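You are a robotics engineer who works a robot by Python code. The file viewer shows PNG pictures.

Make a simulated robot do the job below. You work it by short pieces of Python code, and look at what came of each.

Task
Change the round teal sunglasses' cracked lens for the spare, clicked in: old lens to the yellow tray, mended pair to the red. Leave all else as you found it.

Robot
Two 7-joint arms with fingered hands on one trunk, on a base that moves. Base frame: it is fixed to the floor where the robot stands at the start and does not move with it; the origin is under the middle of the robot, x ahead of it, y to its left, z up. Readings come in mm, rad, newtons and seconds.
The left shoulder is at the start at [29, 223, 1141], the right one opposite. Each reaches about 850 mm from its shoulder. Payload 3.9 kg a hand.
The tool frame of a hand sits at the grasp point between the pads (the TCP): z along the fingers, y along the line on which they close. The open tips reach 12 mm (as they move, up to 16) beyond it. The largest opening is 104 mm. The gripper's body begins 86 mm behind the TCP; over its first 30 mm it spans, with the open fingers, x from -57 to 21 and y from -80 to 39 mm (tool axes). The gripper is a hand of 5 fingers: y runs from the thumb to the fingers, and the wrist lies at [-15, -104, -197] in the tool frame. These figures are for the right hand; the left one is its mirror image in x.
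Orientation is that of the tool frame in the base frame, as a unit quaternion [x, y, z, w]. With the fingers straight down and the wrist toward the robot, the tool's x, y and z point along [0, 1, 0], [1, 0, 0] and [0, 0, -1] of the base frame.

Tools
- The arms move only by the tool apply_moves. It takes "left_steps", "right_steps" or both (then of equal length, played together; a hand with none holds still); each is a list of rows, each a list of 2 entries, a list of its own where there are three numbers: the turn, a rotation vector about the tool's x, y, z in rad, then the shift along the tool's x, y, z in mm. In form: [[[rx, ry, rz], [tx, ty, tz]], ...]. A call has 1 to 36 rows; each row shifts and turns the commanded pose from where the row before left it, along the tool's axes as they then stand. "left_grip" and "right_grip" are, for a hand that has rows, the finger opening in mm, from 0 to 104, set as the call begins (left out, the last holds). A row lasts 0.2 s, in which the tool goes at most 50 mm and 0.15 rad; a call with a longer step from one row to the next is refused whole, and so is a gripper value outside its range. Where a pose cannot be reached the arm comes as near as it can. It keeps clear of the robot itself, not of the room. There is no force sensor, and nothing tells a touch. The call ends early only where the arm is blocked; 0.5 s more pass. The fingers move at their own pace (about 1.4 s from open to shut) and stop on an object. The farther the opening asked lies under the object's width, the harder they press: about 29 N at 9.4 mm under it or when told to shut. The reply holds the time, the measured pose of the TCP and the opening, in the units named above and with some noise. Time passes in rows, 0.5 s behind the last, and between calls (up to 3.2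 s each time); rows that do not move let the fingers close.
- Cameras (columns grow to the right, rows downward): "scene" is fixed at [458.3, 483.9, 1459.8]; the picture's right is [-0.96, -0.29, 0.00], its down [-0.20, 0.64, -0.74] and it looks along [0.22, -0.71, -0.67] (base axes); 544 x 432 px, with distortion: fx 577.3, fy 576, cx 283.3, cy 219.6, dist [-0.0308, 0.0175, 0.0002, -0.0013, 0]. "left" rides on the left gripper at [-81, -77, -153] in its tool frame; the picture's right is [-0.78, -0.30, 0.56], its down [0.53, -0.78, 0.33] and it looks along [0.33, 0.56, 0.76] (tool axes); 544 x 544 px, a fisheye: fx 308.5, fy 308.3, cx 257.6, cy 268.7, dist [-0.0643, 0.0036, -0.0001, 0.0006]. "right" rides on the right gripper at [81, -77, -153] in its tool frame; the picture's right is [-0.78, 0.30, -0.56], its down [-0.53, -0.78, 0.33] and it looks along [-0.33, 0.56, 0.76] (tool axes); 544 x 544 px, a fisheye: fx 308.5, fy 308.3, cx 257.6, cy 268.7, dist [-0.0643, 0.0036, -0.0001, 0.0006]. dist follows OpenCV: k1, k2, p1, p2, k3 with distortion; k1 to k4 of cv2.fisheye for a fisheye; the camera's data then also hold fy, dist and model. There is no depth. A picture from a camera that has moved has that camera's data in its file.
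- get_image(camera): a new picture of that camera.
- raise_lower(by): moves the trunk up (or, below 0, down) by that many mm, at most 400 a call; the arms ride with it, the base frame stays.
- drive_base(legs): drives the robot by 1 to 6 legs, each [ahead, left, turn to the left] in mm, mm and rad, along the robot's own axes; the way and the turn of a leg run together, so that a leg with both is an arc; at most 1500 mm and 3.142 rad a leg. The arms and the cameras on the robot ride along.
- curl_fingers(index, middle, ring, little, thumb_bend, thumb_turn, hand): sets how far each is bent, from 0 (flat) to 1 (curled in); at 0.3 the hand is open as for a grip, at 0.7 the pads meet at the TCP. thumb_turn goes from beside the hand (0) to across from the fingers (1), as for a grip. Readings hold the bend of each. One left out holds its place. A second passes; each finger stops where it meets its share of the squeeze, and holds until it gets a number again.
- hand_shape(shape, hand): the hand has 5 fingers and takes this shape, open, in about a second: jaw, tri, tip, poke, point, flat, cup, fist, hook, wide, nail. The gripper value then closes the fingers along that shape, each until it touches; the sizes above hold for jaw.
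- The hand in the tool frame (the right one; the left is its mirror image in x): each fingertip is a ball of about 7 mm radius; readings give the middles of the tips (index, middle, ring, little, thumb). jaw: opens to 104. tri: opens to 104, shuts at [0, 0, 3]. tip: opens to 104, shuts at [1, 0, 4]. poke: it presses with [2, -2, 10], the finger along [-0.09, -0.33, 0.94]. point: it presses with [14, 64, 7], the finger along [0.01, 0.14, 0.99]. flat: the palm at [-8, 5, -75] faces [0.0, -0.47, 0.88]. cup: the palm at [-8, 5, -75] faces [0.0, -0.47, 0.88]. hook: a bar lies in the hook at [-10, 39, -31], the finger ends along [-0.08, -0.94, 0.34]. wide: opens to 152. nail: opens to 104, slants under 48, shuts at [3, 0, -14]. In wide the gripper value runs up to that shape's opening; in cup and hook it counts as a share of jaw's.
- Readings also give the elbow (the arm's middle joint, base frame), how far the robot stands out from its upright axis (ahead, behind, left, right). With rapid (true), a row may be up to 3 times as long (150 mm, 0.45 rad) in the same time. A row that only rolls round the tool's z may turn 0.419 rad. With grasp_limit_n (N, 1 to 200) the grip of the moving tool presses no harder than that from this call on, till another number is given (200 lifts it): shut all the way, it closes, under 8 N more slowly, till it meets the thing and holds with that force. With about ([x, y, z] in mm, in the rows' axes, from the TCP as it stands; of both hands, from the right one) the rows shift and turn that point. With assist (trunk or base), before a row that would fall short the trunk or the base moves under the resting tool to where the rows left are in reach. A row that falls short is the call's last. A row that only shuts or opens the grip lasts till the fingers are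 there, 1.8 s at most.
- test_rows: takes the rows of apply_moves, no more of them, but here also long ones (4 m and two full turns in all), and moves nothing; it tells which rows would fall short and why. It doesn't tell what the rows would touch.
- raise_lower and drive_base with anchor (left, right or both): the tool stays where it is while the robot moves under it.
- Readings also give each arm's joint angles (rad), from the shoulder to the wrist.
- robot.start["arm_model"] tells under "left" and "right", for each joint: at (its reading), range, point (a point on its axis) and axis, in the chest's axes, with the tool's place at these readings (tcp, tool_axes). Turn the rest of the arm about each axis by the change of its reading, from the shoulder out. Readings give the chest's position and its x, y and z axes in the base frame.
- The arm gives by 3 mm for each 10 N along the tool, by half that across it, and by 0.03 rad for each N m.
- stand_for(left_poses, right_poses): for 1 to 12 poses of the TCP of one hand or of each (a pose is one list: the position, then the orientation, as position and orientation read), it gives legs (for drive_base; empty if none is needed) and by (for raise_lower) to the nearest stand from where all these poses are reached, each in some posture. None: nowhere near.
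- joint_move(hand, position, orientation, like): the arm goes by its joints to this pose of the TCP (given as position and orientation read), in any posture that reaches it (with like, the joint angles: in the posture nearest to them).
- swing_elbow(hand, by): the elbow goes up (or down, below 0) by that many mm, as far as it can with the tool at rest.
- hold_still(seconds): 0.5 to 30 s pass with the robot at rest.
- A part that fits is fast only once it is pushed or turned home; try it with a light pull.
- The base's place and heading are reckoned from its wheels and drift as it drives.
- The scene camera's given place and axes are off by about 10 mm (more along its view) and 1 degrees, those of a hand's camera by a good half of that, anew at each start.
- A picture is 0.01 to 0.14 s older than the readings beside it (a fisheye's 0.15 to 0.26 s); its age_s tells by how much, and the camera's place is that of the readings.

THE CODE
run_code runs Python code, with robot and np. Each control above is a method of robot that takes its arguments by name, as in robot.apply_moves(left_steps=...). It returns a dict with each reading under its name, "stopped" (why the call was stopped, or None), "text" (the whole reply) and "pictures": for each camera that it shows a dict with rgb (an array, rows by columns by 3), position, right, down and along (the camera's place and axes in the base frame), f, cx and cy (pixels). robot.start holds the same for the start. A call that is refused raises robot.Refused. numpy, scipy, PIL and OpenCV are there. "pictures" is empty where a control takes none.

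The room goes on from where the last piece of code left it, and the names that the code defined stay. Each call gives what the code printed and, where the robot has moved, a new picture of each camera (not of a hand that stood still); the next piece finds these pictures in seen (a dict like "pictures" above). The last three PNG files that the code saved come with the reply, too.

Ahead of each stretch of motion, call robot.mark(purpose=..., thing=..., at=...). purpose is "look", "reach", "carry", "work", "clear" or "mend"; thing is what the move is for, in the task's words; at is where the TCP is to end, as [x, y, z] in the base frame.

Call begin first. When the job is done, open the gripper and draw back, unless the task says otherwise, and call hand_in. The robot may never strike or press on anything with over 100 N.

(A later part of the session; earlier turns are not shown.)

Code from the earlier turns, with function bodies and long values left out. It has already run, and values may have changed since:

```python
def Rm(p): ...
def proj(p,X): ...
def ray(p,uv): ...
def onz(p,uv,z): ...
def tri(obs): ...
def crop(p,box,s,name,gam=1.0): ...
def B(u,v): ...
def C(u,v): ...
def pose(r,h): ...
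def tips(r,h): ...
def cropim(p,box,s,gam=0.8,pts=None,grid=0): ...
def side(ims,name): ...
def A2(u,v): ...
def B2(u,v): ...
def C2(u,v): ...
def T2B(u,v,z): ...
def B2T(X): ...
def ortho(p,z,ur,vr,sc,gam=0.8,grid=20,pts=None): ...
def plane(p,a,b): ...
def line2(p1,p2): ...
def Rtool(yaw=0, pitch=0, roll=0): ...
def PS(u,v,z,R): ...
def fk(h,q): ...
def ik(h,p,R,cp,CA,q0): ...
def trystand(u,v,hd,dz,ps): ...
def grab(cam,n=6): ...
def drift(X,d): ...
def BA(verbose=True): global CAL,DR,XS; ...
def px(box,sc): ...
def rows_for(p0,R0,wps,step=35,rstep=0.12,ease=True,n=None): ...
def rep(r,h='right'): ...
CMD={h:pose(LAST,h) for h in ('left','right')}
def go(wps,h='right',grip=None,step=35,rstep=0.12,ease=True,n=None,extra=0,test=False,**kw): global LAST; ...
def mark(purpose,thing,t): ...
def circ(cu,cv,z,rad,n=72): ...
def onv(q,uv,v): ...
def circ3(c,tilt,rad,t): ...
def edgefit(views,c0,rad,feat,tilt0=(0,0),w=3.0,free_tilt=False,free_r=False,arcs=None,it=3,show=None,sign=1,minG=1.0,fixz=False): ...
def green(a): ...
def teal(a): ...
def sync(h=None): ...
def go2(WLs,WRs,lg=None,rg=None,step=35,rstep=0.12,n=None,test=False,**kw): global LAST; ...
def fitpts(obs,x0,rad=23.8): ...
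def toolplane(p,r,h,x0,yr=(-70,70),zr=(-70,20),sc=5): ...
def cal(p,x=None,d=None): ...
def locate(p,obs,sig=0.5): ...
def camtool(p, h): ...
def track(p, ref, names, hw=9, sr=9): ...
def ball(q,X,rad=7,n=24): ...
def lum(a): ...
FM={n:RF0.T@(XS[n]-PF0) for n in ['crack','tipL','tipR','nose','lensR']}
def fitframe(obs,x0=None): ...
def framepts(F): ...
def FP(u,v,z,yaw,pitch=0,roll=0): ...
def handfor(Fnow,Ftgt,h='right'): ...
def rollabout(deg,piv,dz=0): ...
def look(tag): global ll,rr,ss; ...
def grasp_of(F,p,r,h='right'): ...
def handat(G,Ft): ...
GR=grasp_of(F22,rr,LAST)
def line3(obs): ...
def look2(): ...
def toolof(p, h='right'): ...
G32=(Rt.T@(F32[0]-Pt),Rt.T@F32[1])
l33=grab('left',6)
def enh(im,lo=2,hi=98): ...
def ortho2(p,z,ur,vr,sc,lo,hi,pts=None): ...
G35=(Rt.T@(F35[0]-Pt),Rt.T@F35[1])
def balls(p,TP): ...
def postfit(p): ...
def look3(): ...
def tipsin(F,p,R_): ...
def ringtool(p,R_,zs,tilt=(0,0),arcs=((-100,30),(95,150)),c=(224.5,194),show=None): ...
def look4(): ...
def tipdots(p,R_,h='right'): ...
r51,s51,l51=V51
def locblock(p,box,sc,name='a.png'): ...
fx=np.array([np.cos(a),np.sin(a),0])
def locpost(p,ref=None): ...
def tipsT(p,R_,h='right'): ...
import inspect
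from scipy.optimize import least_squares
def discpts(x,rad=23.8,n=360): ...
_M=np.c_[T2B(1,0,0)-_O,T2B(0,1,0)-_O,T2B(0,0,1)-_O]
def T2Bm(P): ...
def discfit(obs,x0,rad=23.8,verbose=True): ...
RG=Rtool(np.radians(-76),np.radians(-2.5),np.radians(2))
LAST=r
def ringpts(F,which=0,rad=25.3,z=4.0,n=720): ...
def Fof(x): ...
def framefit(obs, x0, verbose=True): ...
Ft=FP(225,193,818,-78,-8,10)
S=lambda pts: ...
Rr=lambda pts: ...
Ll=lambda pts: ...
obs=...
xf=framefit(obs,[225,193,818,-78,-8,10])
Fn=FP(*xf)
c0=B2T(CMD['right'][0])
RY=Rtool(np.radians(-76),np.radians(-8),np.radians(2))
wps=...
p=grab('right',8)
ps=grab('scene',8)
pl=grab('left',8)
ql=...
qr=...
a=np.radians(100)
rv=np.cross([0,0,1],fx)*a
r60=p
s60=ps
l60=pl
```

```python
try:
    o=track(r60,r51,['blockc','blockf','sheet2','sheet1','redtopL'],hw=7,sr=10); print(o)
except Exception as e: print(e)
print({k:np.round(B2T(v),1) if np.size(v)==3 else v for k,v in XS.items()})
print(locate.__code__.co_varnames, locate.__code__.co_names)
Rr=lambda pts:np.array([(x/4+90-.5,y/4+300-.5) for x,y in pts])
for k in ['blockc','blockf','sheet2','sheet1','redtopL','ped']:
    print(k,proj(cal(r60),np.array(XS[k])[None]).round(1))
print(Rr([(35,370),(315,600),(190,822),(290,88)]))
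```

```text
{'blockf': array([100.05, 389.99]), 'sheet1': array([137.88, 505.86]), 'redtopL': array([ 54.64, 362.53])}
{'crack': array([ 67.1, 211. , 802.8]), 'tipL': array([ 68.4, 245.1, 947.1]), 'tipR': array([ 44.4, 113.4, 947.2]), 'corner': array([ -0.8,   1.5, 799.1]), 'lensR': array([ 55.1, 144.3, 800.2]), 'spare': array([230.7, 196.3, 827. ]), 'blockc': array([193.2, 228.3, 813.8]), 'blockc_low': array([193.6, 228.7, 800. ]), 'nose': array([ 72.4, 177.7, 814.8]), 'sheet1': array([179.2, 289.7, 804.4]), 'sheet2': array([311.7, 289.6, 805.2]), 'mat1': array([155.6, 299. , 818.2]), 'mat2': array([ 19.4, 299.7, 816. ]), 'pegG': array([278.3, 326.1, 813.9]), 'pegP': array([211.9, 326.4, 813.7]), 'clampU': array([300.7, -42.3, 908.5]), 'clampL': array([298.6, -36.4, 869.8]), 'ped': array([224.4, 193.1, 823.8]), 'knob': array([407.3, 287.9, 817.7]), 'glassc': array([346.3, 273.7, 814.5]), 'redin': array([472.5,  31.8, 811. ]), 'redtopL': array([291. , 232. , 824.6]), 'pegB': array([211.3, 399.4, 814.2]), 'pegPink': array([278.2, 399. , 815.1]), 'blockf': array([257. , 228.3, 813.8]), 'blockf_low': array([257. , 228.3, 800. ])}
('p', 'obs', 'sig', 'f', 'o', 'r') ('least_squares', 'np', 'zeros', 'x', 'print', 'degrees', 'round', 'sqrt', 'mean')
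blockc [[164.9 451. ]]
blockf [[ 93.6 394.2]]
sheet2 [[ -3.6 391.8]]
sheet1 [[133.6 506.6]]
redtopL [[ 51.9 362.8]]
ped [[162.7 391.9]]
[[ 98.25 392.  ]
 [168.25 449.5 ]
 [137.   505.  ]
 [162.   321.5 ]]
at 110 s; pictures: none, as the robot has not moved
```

```python
o={'blockf':np.array([98.25,392.0]),'blockc':np.array([168.25,449.5]),'sheet1':np.array([137.0,505.0]),'redtopL':np.array([54.64,362.53])}
r60.pop('fix',None)
try:
    locate(r60,o)
except Exception as e:
    print('e',e); locate(r60,[(XS[k],v) for k,v in o.items()])
print(r60.get('fix'))
Sc=lambda pts:np.array([(x/8+50-.5,y/8+230-.5) for x,y in pts])
Ll=lambda pts:np.array([((x-810)/4+140-.5,y/4-.5) for x,y in pts])
obs=[(s60,'L',Sc([(193,640),(240,720),(335,753),(430,718),(487,625),(440,535),(345,505),(240,540)])),
(s60,'R',Sc([(602,600),(650,505),(740,478),(830,508),(880,600),(830,692),(740,722),(645,688)])),
(s60,'tipL',Sc([(100,146)])),(s60,'tipR',Sc([(980,111)])),(s60,'nose',Sc([(540,520)])),
(r60,'L',Rr([(300,180),(390,205),(440,270),(452,330),(380,445),(300,470),(210,445),(158,370)])),
(r60,'R',Rr([(570,384),(630,373),(690,405),(716,470),(680,560),(610,597)])),
(r60,'tipL',Rr([(613,900)])),(r60,'tipR',Rr([(1279,866)])),(r60,'nose',Rr([(523,393)])),
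(l60,'tipR',Ll([(1030,42)]))]
xf=framefit(obs,[229,192,822,-80,-8,9])
F60=FP(*xf)
for k in FM: print(k,B2T(F60[0]+F60[1]@np.array(FM[k],float)).round(1))
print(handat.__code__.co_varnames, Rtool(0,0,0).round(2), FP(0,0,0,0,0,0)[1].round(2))
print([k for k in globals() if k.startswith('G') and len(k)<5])
```

```text
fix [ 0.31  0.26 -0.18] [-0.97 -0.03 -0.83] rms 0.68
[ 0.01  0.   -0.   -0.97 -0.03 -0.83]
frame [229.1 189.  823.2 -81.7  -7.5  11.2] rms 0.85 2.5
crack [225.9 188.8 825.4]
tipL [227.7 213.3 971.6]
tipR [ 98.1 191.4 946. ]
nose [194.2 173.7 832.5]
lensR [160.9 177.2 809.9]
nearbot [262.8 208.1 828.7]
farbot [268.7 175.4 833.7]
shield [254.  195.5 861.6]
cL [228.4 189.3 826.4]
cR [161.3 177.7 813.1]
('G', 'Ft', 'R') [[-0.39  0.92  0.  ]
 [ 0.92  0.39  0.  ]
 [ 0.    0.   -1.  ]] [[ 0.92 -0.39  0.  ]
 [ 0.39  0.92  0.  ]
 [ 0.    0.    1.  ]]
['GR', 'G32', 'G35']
at 110 s; pictures: none, as the robot has not moved
```

```python
def ginfo(G):
    tcp=-G[1].T@G[0]; Rr_=G[1].T
    print('TCP in frame',tcp.round(1),'tool z in frame',Rr_[:,2].round(2),'tool y',Rr_[:,1].round(2))
for g in (G32,G35): ginfo(g)
print(GR if not callable(GR) else 'fn')
d2=np.radians
def hand_on(F,xyz,roll=-3,pitch=0):
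    Rrel=FP(0,0,0,0,0,0)[1].T@Rtool(0,d2(pitch),d2(roll))
    return B2T(F[0]+F[1]@np.array(xyz,float)),F[1]@Rrel
Pg,Rg=hand_on(F60,(7,-34.5,15.8),-4,-2)
print(Pg,(_M.T@Rg).round(2))
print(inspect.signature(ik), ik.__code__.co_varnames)
def qat(P,R,h='right'):
    return ik(h,T2B(*P),R,np.array(LAST['chest position']),np.array(LAST['chest axes']),np.array(LAST[h+'_joint angles']))
try:
    print(qat(Pg,Rg)); print(qat(Pg+[0,0,35],Rg)); print(qat(B2T(CMD['right'][0]),RY))
except Exception as e: print(e)
go([((206,106,823.5),RY),((211,87,826),RY),((207,100,870),RY),(Pg+[0,-5,40],Rg),(Pg,Rg),(Pg+[0,0,35],Rg),((110,175,860),Rtool(d2(-25),d2(15),d2(-3))),((100,175,818),Rtool(d2(-10),d2(18),d2(-3)))],test=True,n=30)
```

```text
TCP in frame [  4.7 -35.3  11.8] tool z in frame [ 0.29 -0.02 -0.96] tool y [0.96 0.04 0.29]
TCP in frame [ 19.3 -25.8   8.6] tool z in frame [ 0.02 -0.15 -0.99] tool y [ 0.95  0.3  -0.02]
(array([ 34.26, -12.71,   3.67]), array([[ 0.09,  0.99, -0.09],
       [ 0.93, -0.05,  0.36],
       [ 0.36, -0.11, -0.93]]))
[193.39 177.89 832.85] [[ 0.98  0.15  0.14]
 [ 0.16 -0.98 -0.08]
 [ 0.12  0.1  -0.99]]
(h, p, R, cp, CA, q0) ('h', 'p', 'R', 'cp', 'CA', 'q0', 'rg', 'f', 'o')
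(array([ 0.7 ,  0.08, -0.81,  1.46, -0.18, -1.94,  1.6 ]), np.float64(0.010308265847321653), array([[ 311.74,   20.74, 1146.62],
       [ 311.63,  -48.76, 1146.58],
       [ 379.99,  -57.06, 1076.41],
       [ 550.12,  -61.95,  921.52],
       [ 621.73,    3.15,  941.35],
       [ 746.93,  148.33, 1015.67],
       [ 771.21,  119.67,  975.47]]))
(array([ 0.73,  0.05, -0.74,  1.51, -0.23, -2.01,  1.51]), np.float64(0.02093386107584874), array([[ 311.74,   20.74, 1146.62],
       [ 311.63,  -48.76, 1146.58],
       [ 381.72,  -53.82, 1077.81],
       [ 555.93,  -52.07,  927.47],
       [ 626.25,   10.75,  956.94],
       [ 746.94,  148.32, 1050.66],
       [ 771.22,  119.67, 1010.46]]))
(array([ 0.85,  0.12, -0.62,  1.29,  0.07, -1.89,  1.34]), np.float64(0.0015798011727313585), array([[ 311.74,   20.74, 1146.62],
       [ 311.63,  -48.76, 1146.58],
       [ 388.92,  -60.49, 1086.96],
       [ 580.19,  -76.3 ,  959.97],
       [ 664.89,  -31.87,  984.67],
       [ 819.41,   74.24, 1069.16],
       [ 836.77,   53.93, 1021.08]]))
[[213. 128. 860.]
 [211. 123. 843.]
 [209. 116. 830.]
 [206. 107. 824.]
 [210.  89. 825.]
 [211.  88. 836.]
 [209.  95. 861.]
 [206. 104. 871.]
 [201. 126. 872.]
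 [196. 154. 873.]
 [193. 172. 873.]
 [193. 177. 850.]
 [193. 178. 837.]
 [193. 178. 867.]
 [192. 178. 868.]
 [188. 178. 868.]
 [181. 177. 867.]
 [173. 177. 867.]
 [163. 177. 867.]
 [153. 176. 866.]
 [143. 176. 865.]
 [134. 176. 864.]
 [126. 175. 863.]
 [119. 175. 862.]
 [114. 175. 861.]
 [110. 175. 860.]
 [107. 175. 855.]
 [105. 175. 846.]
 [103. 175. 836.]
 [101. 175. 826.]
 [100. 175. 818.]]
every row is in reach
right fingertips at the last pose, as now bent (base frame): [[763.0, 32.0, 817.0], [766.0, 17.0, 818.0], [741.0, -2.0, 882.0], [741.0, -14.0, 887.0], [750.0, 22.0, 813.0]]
at 110 s; pictures: scene
```

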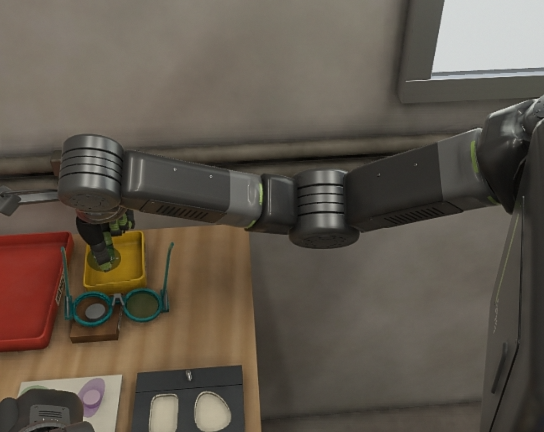

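```python
mark('carry','cracked lens',(204,106,823.5))
r=go([((207,112,846),RY),((204,106,823.5),RY)],n=5)
mark('clear','cracked lens',(205,105,866))
r=go([((206.5,96,823.5),RY),((209,87,824),RY),((209,86,840),RY),((205,105,866),RY)],n=9,ease=False,grip=45)
p=grab('right',4); ps=grab('scene',4)
side([cropim(p,(150,220,420,480),3,gam=0.6,grid=20),cropim(ps,(50,210,190,350),6,gam=0.6,grid=10)],'a.png')
```

```text
stopped None | t 111.4 right T [203.5  105.46 825.  ] yaw -75.8 z [-0.003, 0.136, -0.991] open 2.9 elbow [-122.  146.  938.] q [0.913, 0.159, -0.586, 1.299, 0.047, -1.826, 1.316]
  tips [[7.5, 2.4, 2.3], [-9.3, 2.6, 3.1], [-25.6, -3.5, -65.7], [-37.2, -5.0, -71.4], [-0.4, -12.5, 3.0]] bend [0.71, 0.71, 1.0, 1.0, 0.67, 1.0]
  err [-0.5  -0.54  1.5 ] rot [-0.43 -0.01  0.26]
stopped None | t 113.7 right T [204.07 105.   868.9 ] yaw -75.8 z [-0.001, 0.138, -0.99] open 43.6 elbow [-113.  137.  957.] q [0.984, 0.164, -0.586, 1.335, 0.082, -1.918, 1.299]
  tips [[9.3, 29.2, 3.9], [-9.8, 28.6, 4.6], [-25.2, -7.2, -55.9], [-35.8, -9.1, -61.8], [0.3, -30.0, 3.1]] bend [0.53, 0.53, 0.95, 0.96, 0.53, 1.0]
  err [-0.93  0.    2.9 ] rot [-0.29 -0.09  0.25]
at 114 s; pictures: scene, right, a.png
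```

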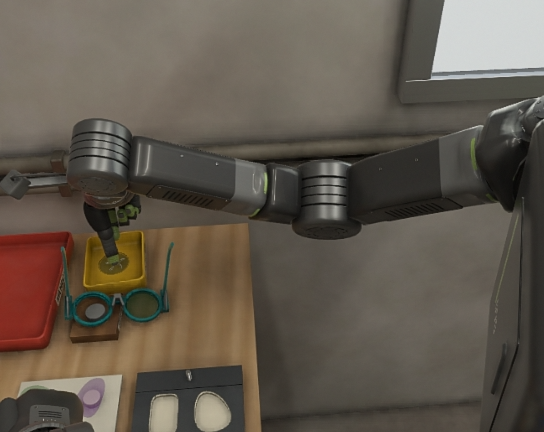

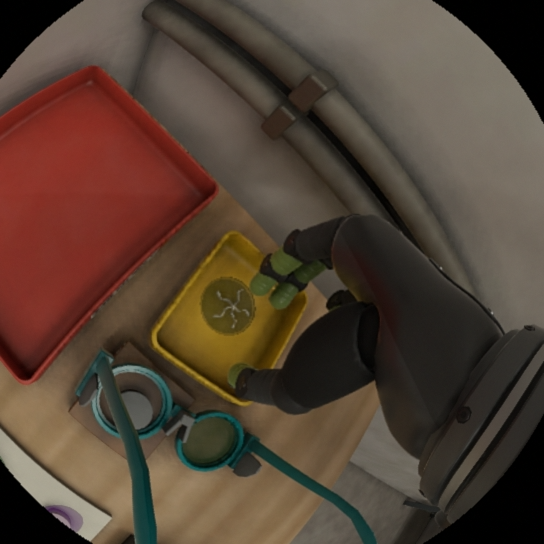

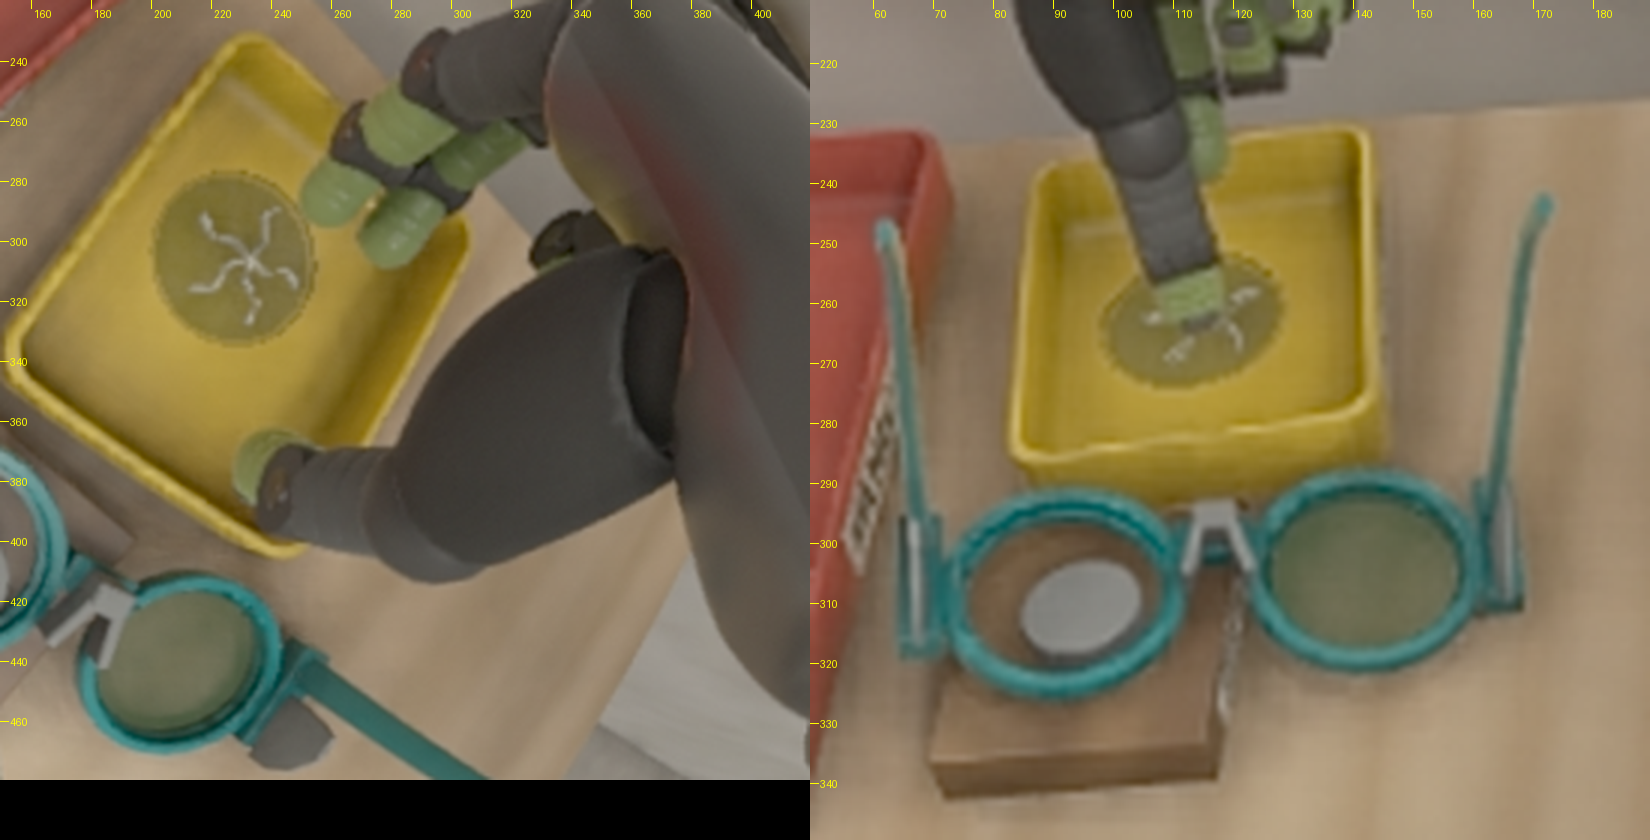

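```python
zt=_M.T@Rg[:,2]
pre=Pg-20*zt-np.array([0,0,2.0])
mark('reach','teal sunglasses',Pg)
r=go([((196,158,864),Rg),(pre,Rg)],n=6)
p=grab('right',8); ps=grab('scene',8); pl=grab('left',8); pl['fix']=l33['fix']
side([cropim(p,(130,250,380,460),4,gam=0.6,grid=10),cropim(pl,(180,40,310,190),5.5,gam=0.6,grid=10)],'a.png')
```

```text
stopped None | t 115.2 right T [190.41 179.5  851.  ] yaw -81.1 z [0.133, -0.079, -0.988] open 43.6 elbow [-120.  176.  920.] q [0.857, 0.073, -0.78, 1.517, -0.202, -2.009, 1.553]
  tips [[9.3, 29.2, 3.9], [-9.8, 28.6, 4.6], [-25.2, -7.2, -55.9], [-35.8, -9.1, -61.8], [0.3, -30.0, 3.1]] bend [0.53, 0.53, 0.95, 0.96, 0.53, 1.0]
  err [-0.24  0.09  0.4 ] rot [-0.25  0.14  0.1 ]
at 115 s; pictures: scene, right, a.png
```

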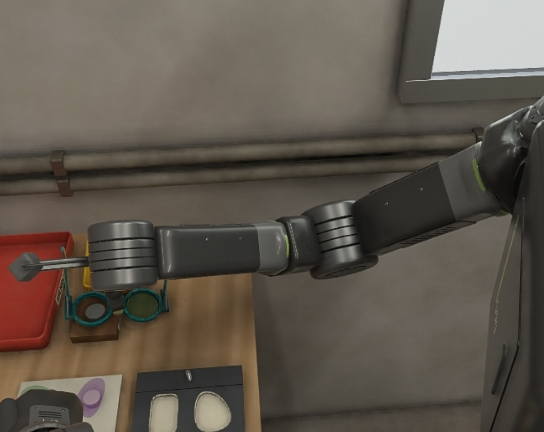

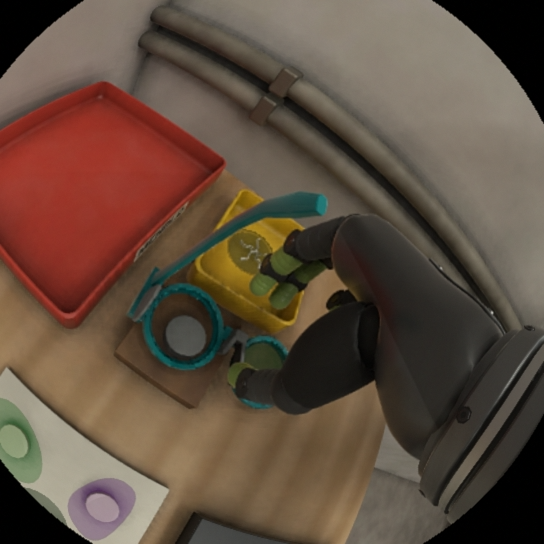

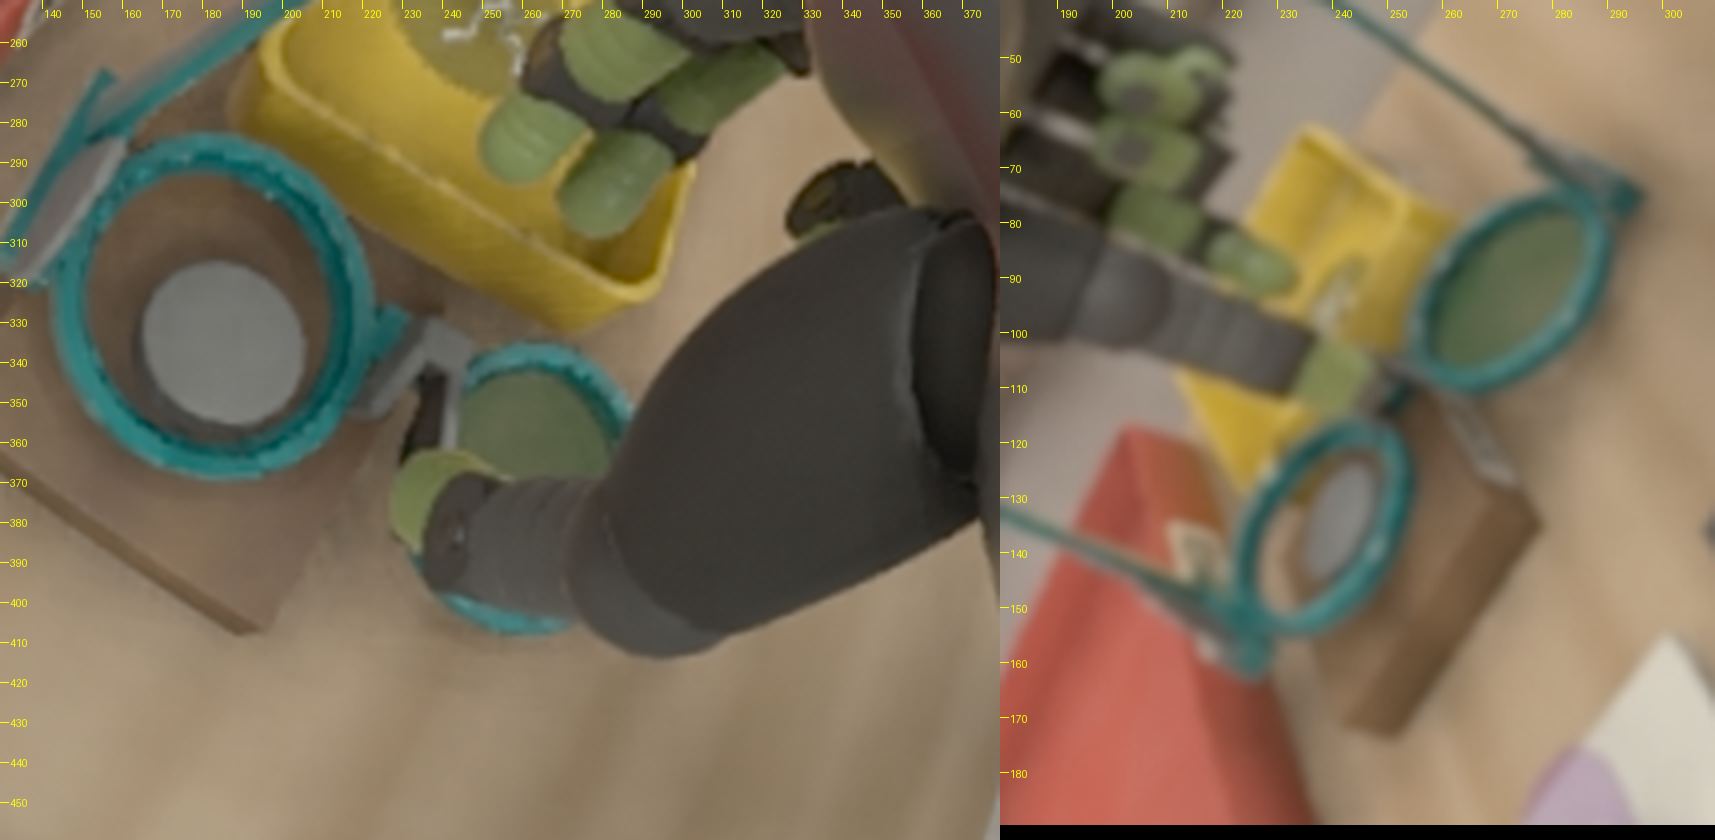

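```python
r61=p
Rr=lambda pts:np.array([(x/4+130-.5,y/4+250-.5) for x,y in pts])
for k in ['blockc','blockf','sheet2','sheet1','redtopL','ped']:
    print(k,proj(cal(r61),np.array(XS[k])[None]).round(1))
try: locpost(r61)
except Exception as e: print(e)
print(Rr([(262,625),(222,342)]))
obs2=obs+[(r61,'L',Rr([(66,290),(105,190),(205,147),(315,195),(360,300),(320,420),(230,466),(120,425)])),
(r61,'R',Rr([(480,366),(535,353),(590,373),(622,412),(470,614),(530,627)])),(r61,'nose',Rr([(443,340)]))]
xf=framefit(obs2,xf); F61=FP(*xf)
xf2=framefit(obs2[-3:]+[(r61,'tipL',[(321.5,204)])],xf)
for Fx in (F61,FP(*xf2)):
    Pt,Rt=toolof(r61)
    print('TCP in frame',(Fx[1].T@(Pt-Fx[0])).round(1),'z',(Fx[1].T@Rt[:,2]).round(2))
    print(np.array([Fx[1].T@(T2B(*t)-Fx[0]) for t in tipsT(r61,LAST)]).round(1))
print(B2T(Pt))
```

```text
blockc [[199.  401.1]]
blockf [[116.8 342.8]]
sheet2 [[  5.7 358.8]]
sheet1 [[171.5 485.1]]
redtopL [[ 73.1 307. ]]
ped [[189.6 328.5]]
circle [224.08 197.94 823.8 ] tilt [-0. -0.] r 14.0 n [40] med 0.24
['sheet1', 'redtopL', 'ped']
fix [-0.07 -0.41 -0.38] [ 1.15 -3.28  0.46] rms 0.2
[[195.   405.75]
 [185.   335.  ]]
frame [229.3 189.3 823.3 -81.8  -7.4  11.2] rms 1.09 3.8
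frame [230.  191.3 826.2 -82.4  -9.7  11.3] rms 0.74 1.7
TCP in frame [  7.7 -32.8  34.9] z [-0.03 -0.07 -1.  ]
[[ 40.5 -23.6  31.6]
 [ 39.9 -42.7  32.3]
 [-18.6 -32.5  34.4]]
TCP in frame [ 10.7 -34.3  31.7] z [-0.07 -0.07 -1.  ]
[[ 43.3 -25.1  27. ]
 [ 42.7 -44.2  27.7]
 [-15.7 -34.1  32.2]]
[191.35 179.65 851.97]
at 115 s; pictures: none, as the robot has not moved
```

```python
pts=np.array([proj(cal(r61),np.array(XS[k])[None])[0] for k in ['blockc','blockf','blockc_low','blockf_low','sheet1','sheet2','ped']])
print(pts.round(1))
a=cropim(r61,(100,300,220,420),7,gam=0.5,grid=10,pts=np.r_[pts,proj(cal(r61),ringpts(F61,0,n=36))])
b=cropim(r61,(200,300,310,420),7,gam=0.5,grid=10,pts=np.r_[proj(cal(r61),ringpts(F61,1,n=36)),proj(cal(r61),(F61[0]+F61[1]@FM['nose'])[None])])
side([a,b],'a.png')
```

```text
[[196.4 406.4]
 [113.9 349.1]
 [189.5 408.1]
 [112.7 354. ]
 [170.1 489.5]
 [  4.  365.5]
 [186.2 334.4]]
at 115 s; pictures: a.png
```

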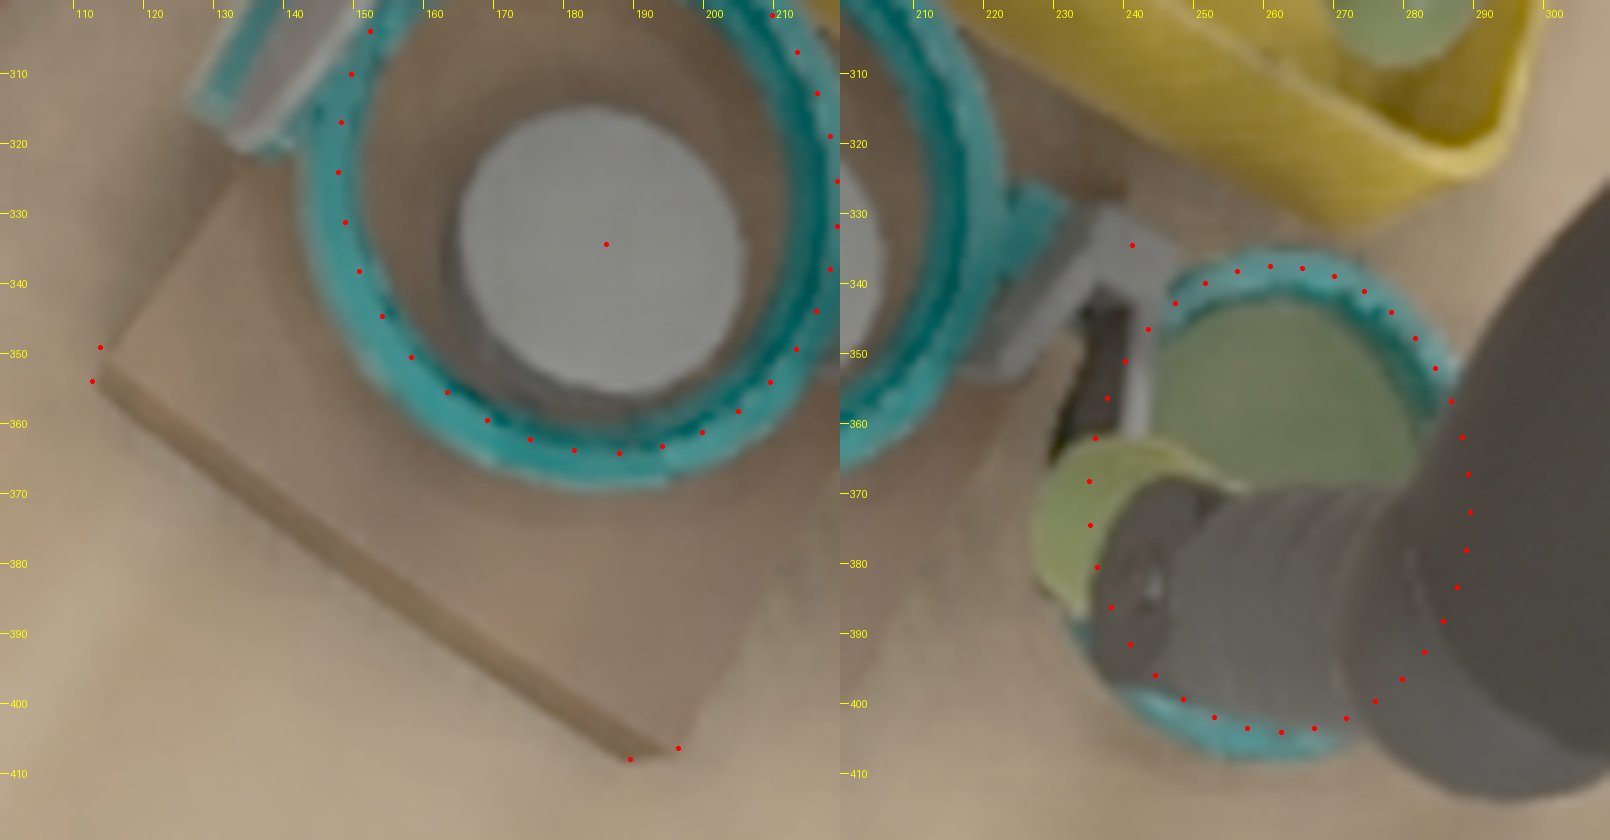

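```python
tg=B2T(CMD['right'][0]+F61[1]@np.array([-1.0,-1.0,-19.2]))
print(tg)
mark('reach','teal sunglasses',tg)
r=go([(tg,Rg)],n=4)
p=grab('right',4); 
try: locpost(p)
except Exception as e: print(e)
Pt,Rt=toolof(p); print('TCP in frame',(F61[1].T@(Pt-F61[0])).round(1))
print(np.array([F61[1].T@(T2B(*t)-F61[0]) for t in tipsT(p,LAST)]).round(1))
pl=grab('left',4); pl['fix']=l33['fix']
side([cropim(p,(130,250,380,460),4,gam=0.6,grid=10,pts=np.r_[proj(cal(p),ringpts(F61,0,n=24)),proj(cal(p),ringpts(F61,1,n=24))]),cropim(pl,(180,40,310,190),5.5,gam=0.6,grid=10)],'a.png')
```

```text
[193.58 178.37 831.6 ]
stopped None | t 116.5 right T [192.42 178.1  834.3 ] yaw -81.2 z [0.135, -0.079, -0.988] open 43.5 elbow [-125.  179.  914.] q [0.834, 0.072, -0.784, 1.482, -0.211, -1.962, 1.571]
  tips [[9.3, 29.2, 3.9], [-8.7, 28.1, 4.3], [-25.2, -7.2, -55.9], [-35.8, -9.1, -61.8], [0.3, -30.0, 3.1]] bend [0.53, 0.54, 0.95, 0.96, 0.53, 1.0]
  err [-1.16 -0.27  2.7 ] rot [-0.22  0.03  0.1 ]
circle [224.06 192.15 823.8 ] tilt [-0. -0.] r 14.0 n [40] med 0.21
['sheet1', 'redtopL', 'ped']
fix [ 0.17  0.01 -0.35] [-0.47  0.14 -0.75] rms 0.16
TCP in frame [  7.3 -34.9  16.6]
[[ 35.1 -25.5  11.3]
 [ 34.  -43.4  12.2]
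 [-24.  -34.3  14.3]]
at 117 s; pictures: scene, right, a.png
```

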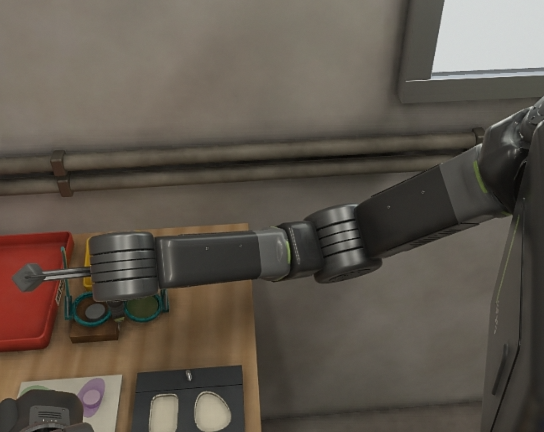

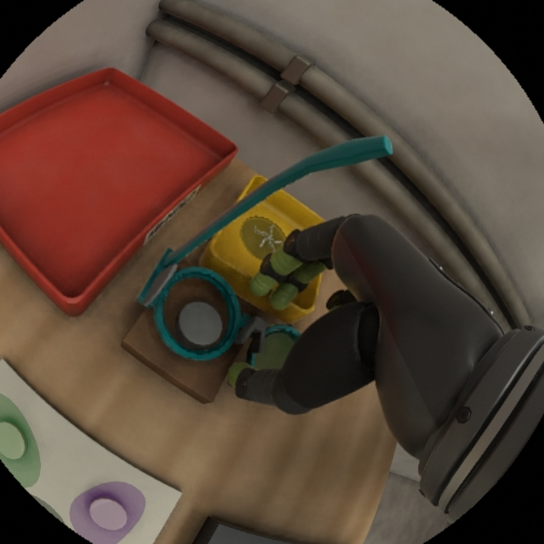

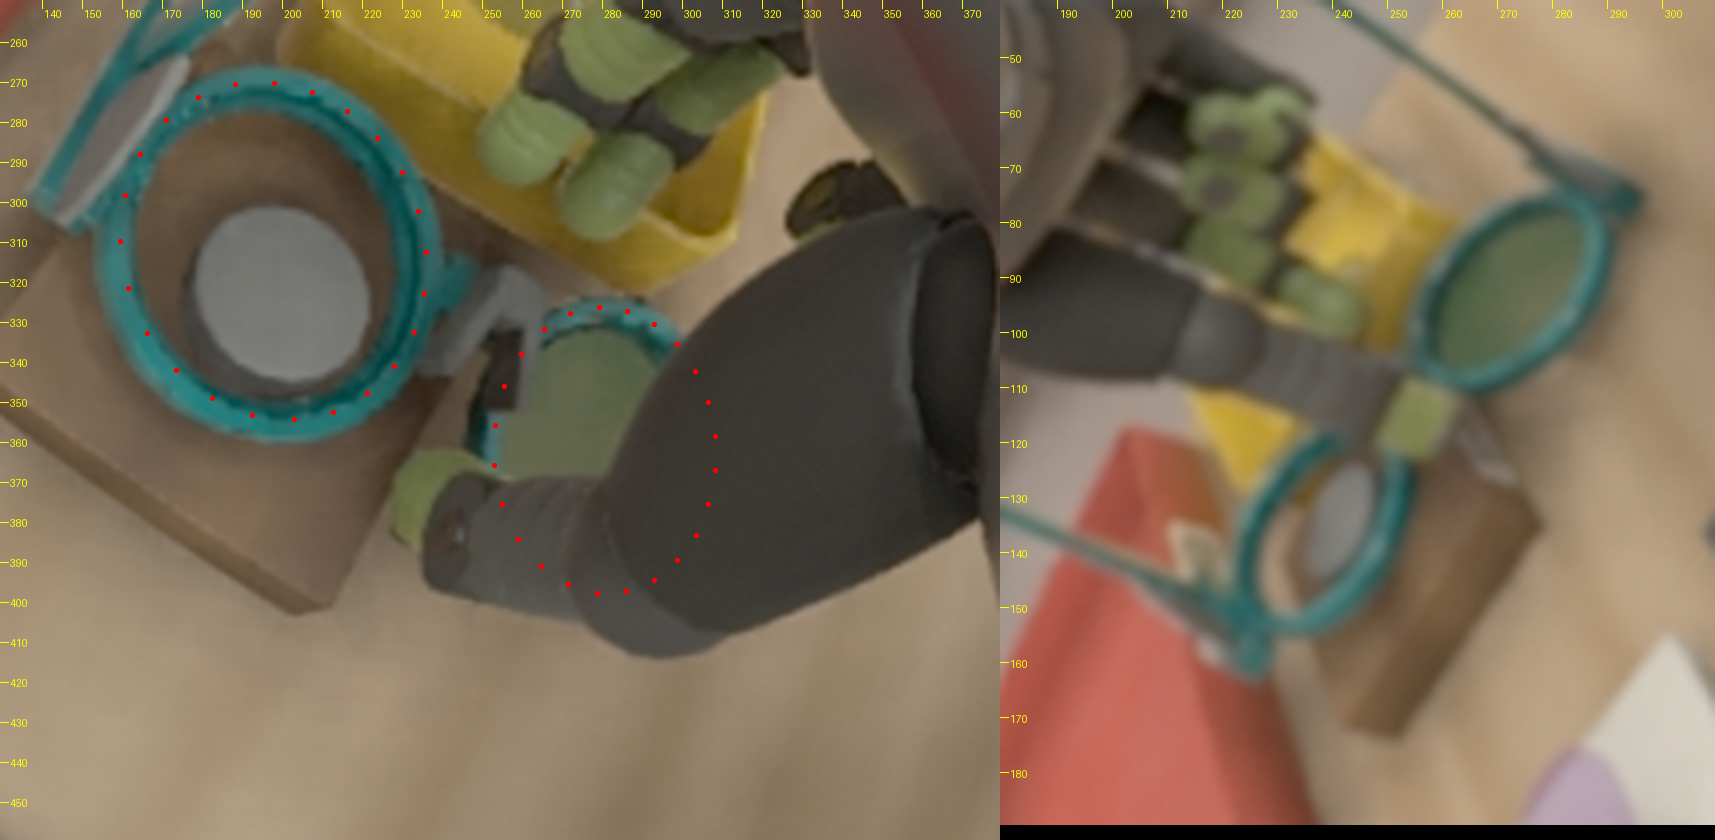

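```python
tg=B2T(CMD['right'][0]+F61[1]@np.array([0,0.3,-1.0]))
r=go([(tg,Rg)],n=2,grip=0,extra=3,grasp_limit_n=14)
p=grab('right',4); ps=grab('scene',4)
pl=grab('left',4); pl['fix']=l33['fix']
side([cropim(p,(130,250,380,460),4,gam=0.6,grid=10),cropim(pl,(180,0,310,190),4.5,gam=0.6,grid=10)],'a.png')
```

```text
stopped None | t 119.0 right T [194.05 178.6  831.7 ] yaw -81.0 z [0.133, -0.078, -0.988] open 9.8 elbow [-124.  178.  914.] q [0.833, 0.07, -0.784, 1.475, -0.211, -1.957, 1.573]
  tips [[9.1, 10.3, 5.1], [-9.8, 11.9, 3.3], [-25.1, -7.4, -62.9], [-35.6, -7.3, -69.0], [-0.9, -13.4, 2.1]] bend [0.67, 0.66, 1.0, 1.0, 0.65, 1.0]
  err [-0.03  0.27  1.01] rot [-0.26  0.15  0.21]
at 119 s; pictures: scene, right, a.png
```

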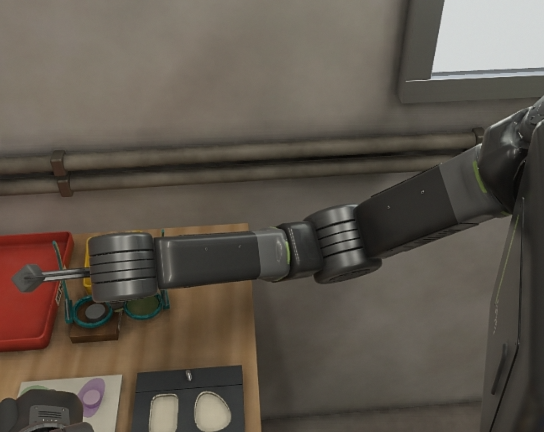

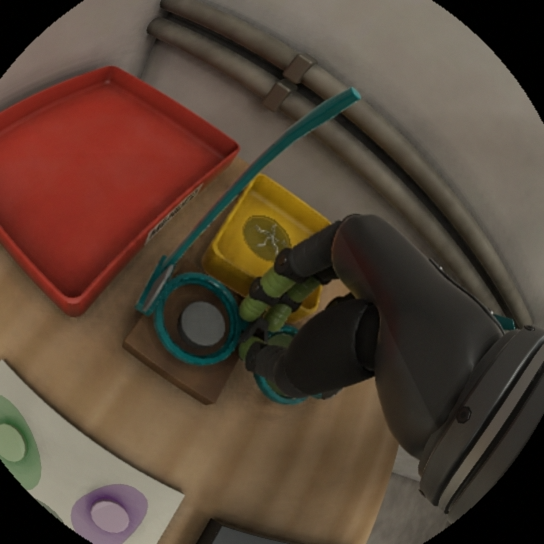

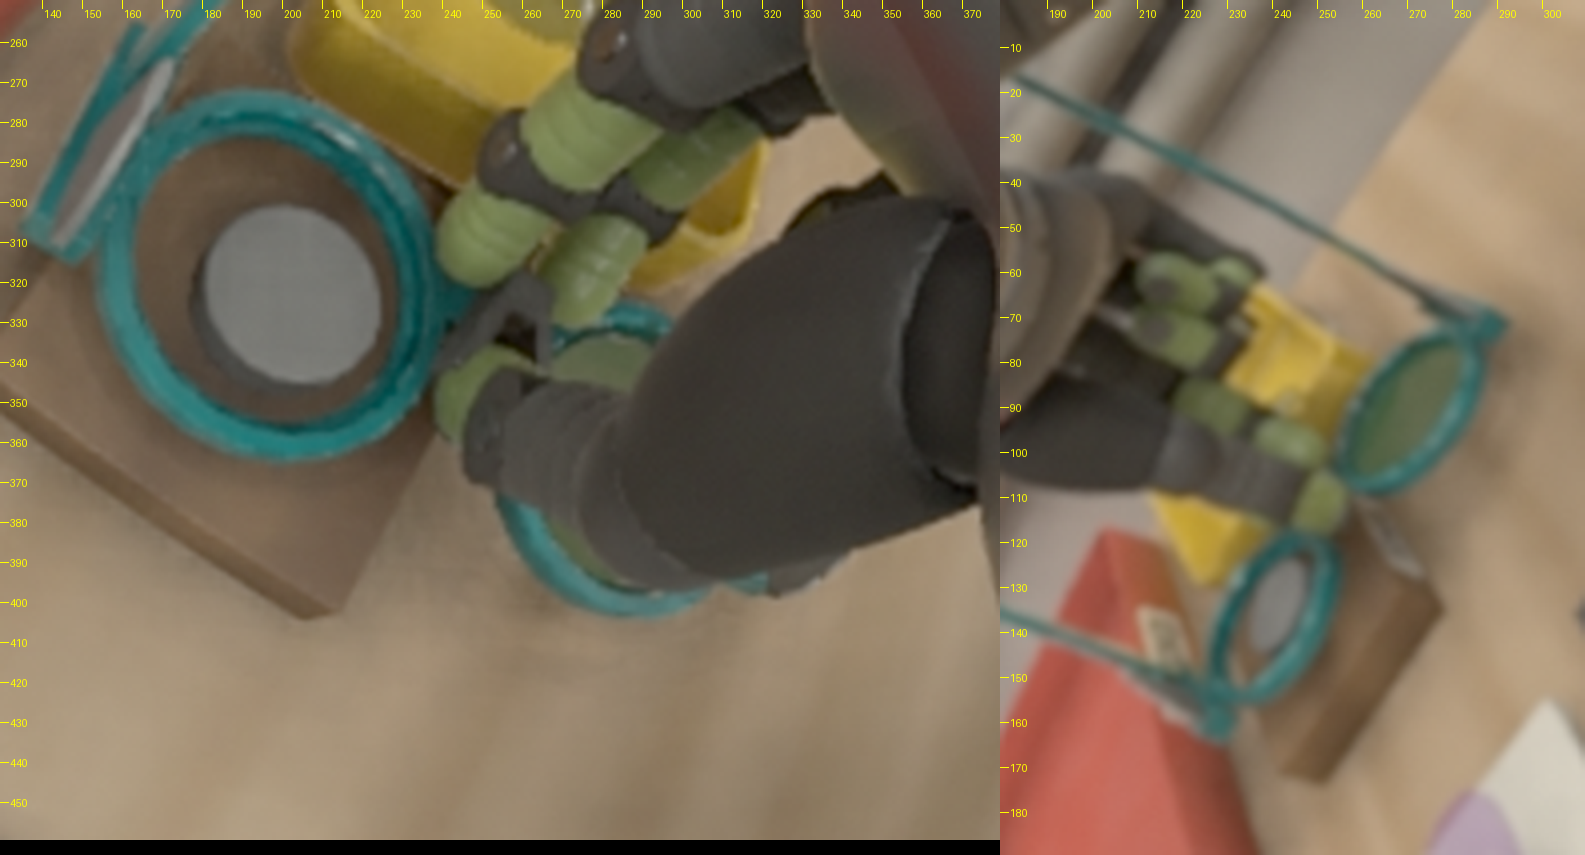

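```python
c0=B2T(CMD['right'][0])
RL_=Rtool(d2(-76),d2(4),d2(2))
mark('carry','teal sunglasses',c0+[-2,0,34])
r=go([(c0+[0,0,14],Rg),(c0+[-2,0,34],RL_)],n=6)
p=grab('right',8); ps=grab('scene',8)
pl=grab('left',8); pl['fix']=l33['fix']
side([cropim(p,(130,70,400,430),2.5,gam=0.6,grid=20),cropim(pl,(130,0,310,190),4.8,gam=0.6,grid=10)],'a.png')
side([cropim(p,(130,230,350,420),4.5,gam=0.6,grid=10),cropim(ps,(40,210,190,340),6,gam=0.6,grid=10)],'b.png')
```

```text
stopped None | t 120.6 right T [192.84 178.57 866.4 ] yaw -76.1 z [0.051, -0.06, -0.997] open 9.8 elbow [-116.  194.  920.] q [0.852, 0.003, -0.66, 1.487, -0.283, -2.011, 1.328]
  tips [[9.1, 10.3, 5.1], [-9.8, 11.9, 3.3], [-25.2, -3.7, -65.9], [-36.4, -5.7, -70.6], [-0.9, -13.4, 2.1]] bend [0.68, 0.66, 1.0, 1.0, 0.65, 1.0]
  err [0.76 0.25 1.71] rot [-0.04 -0.06 -0.15]
at 121 s; pictures: scene, right, a.png, b.png
```

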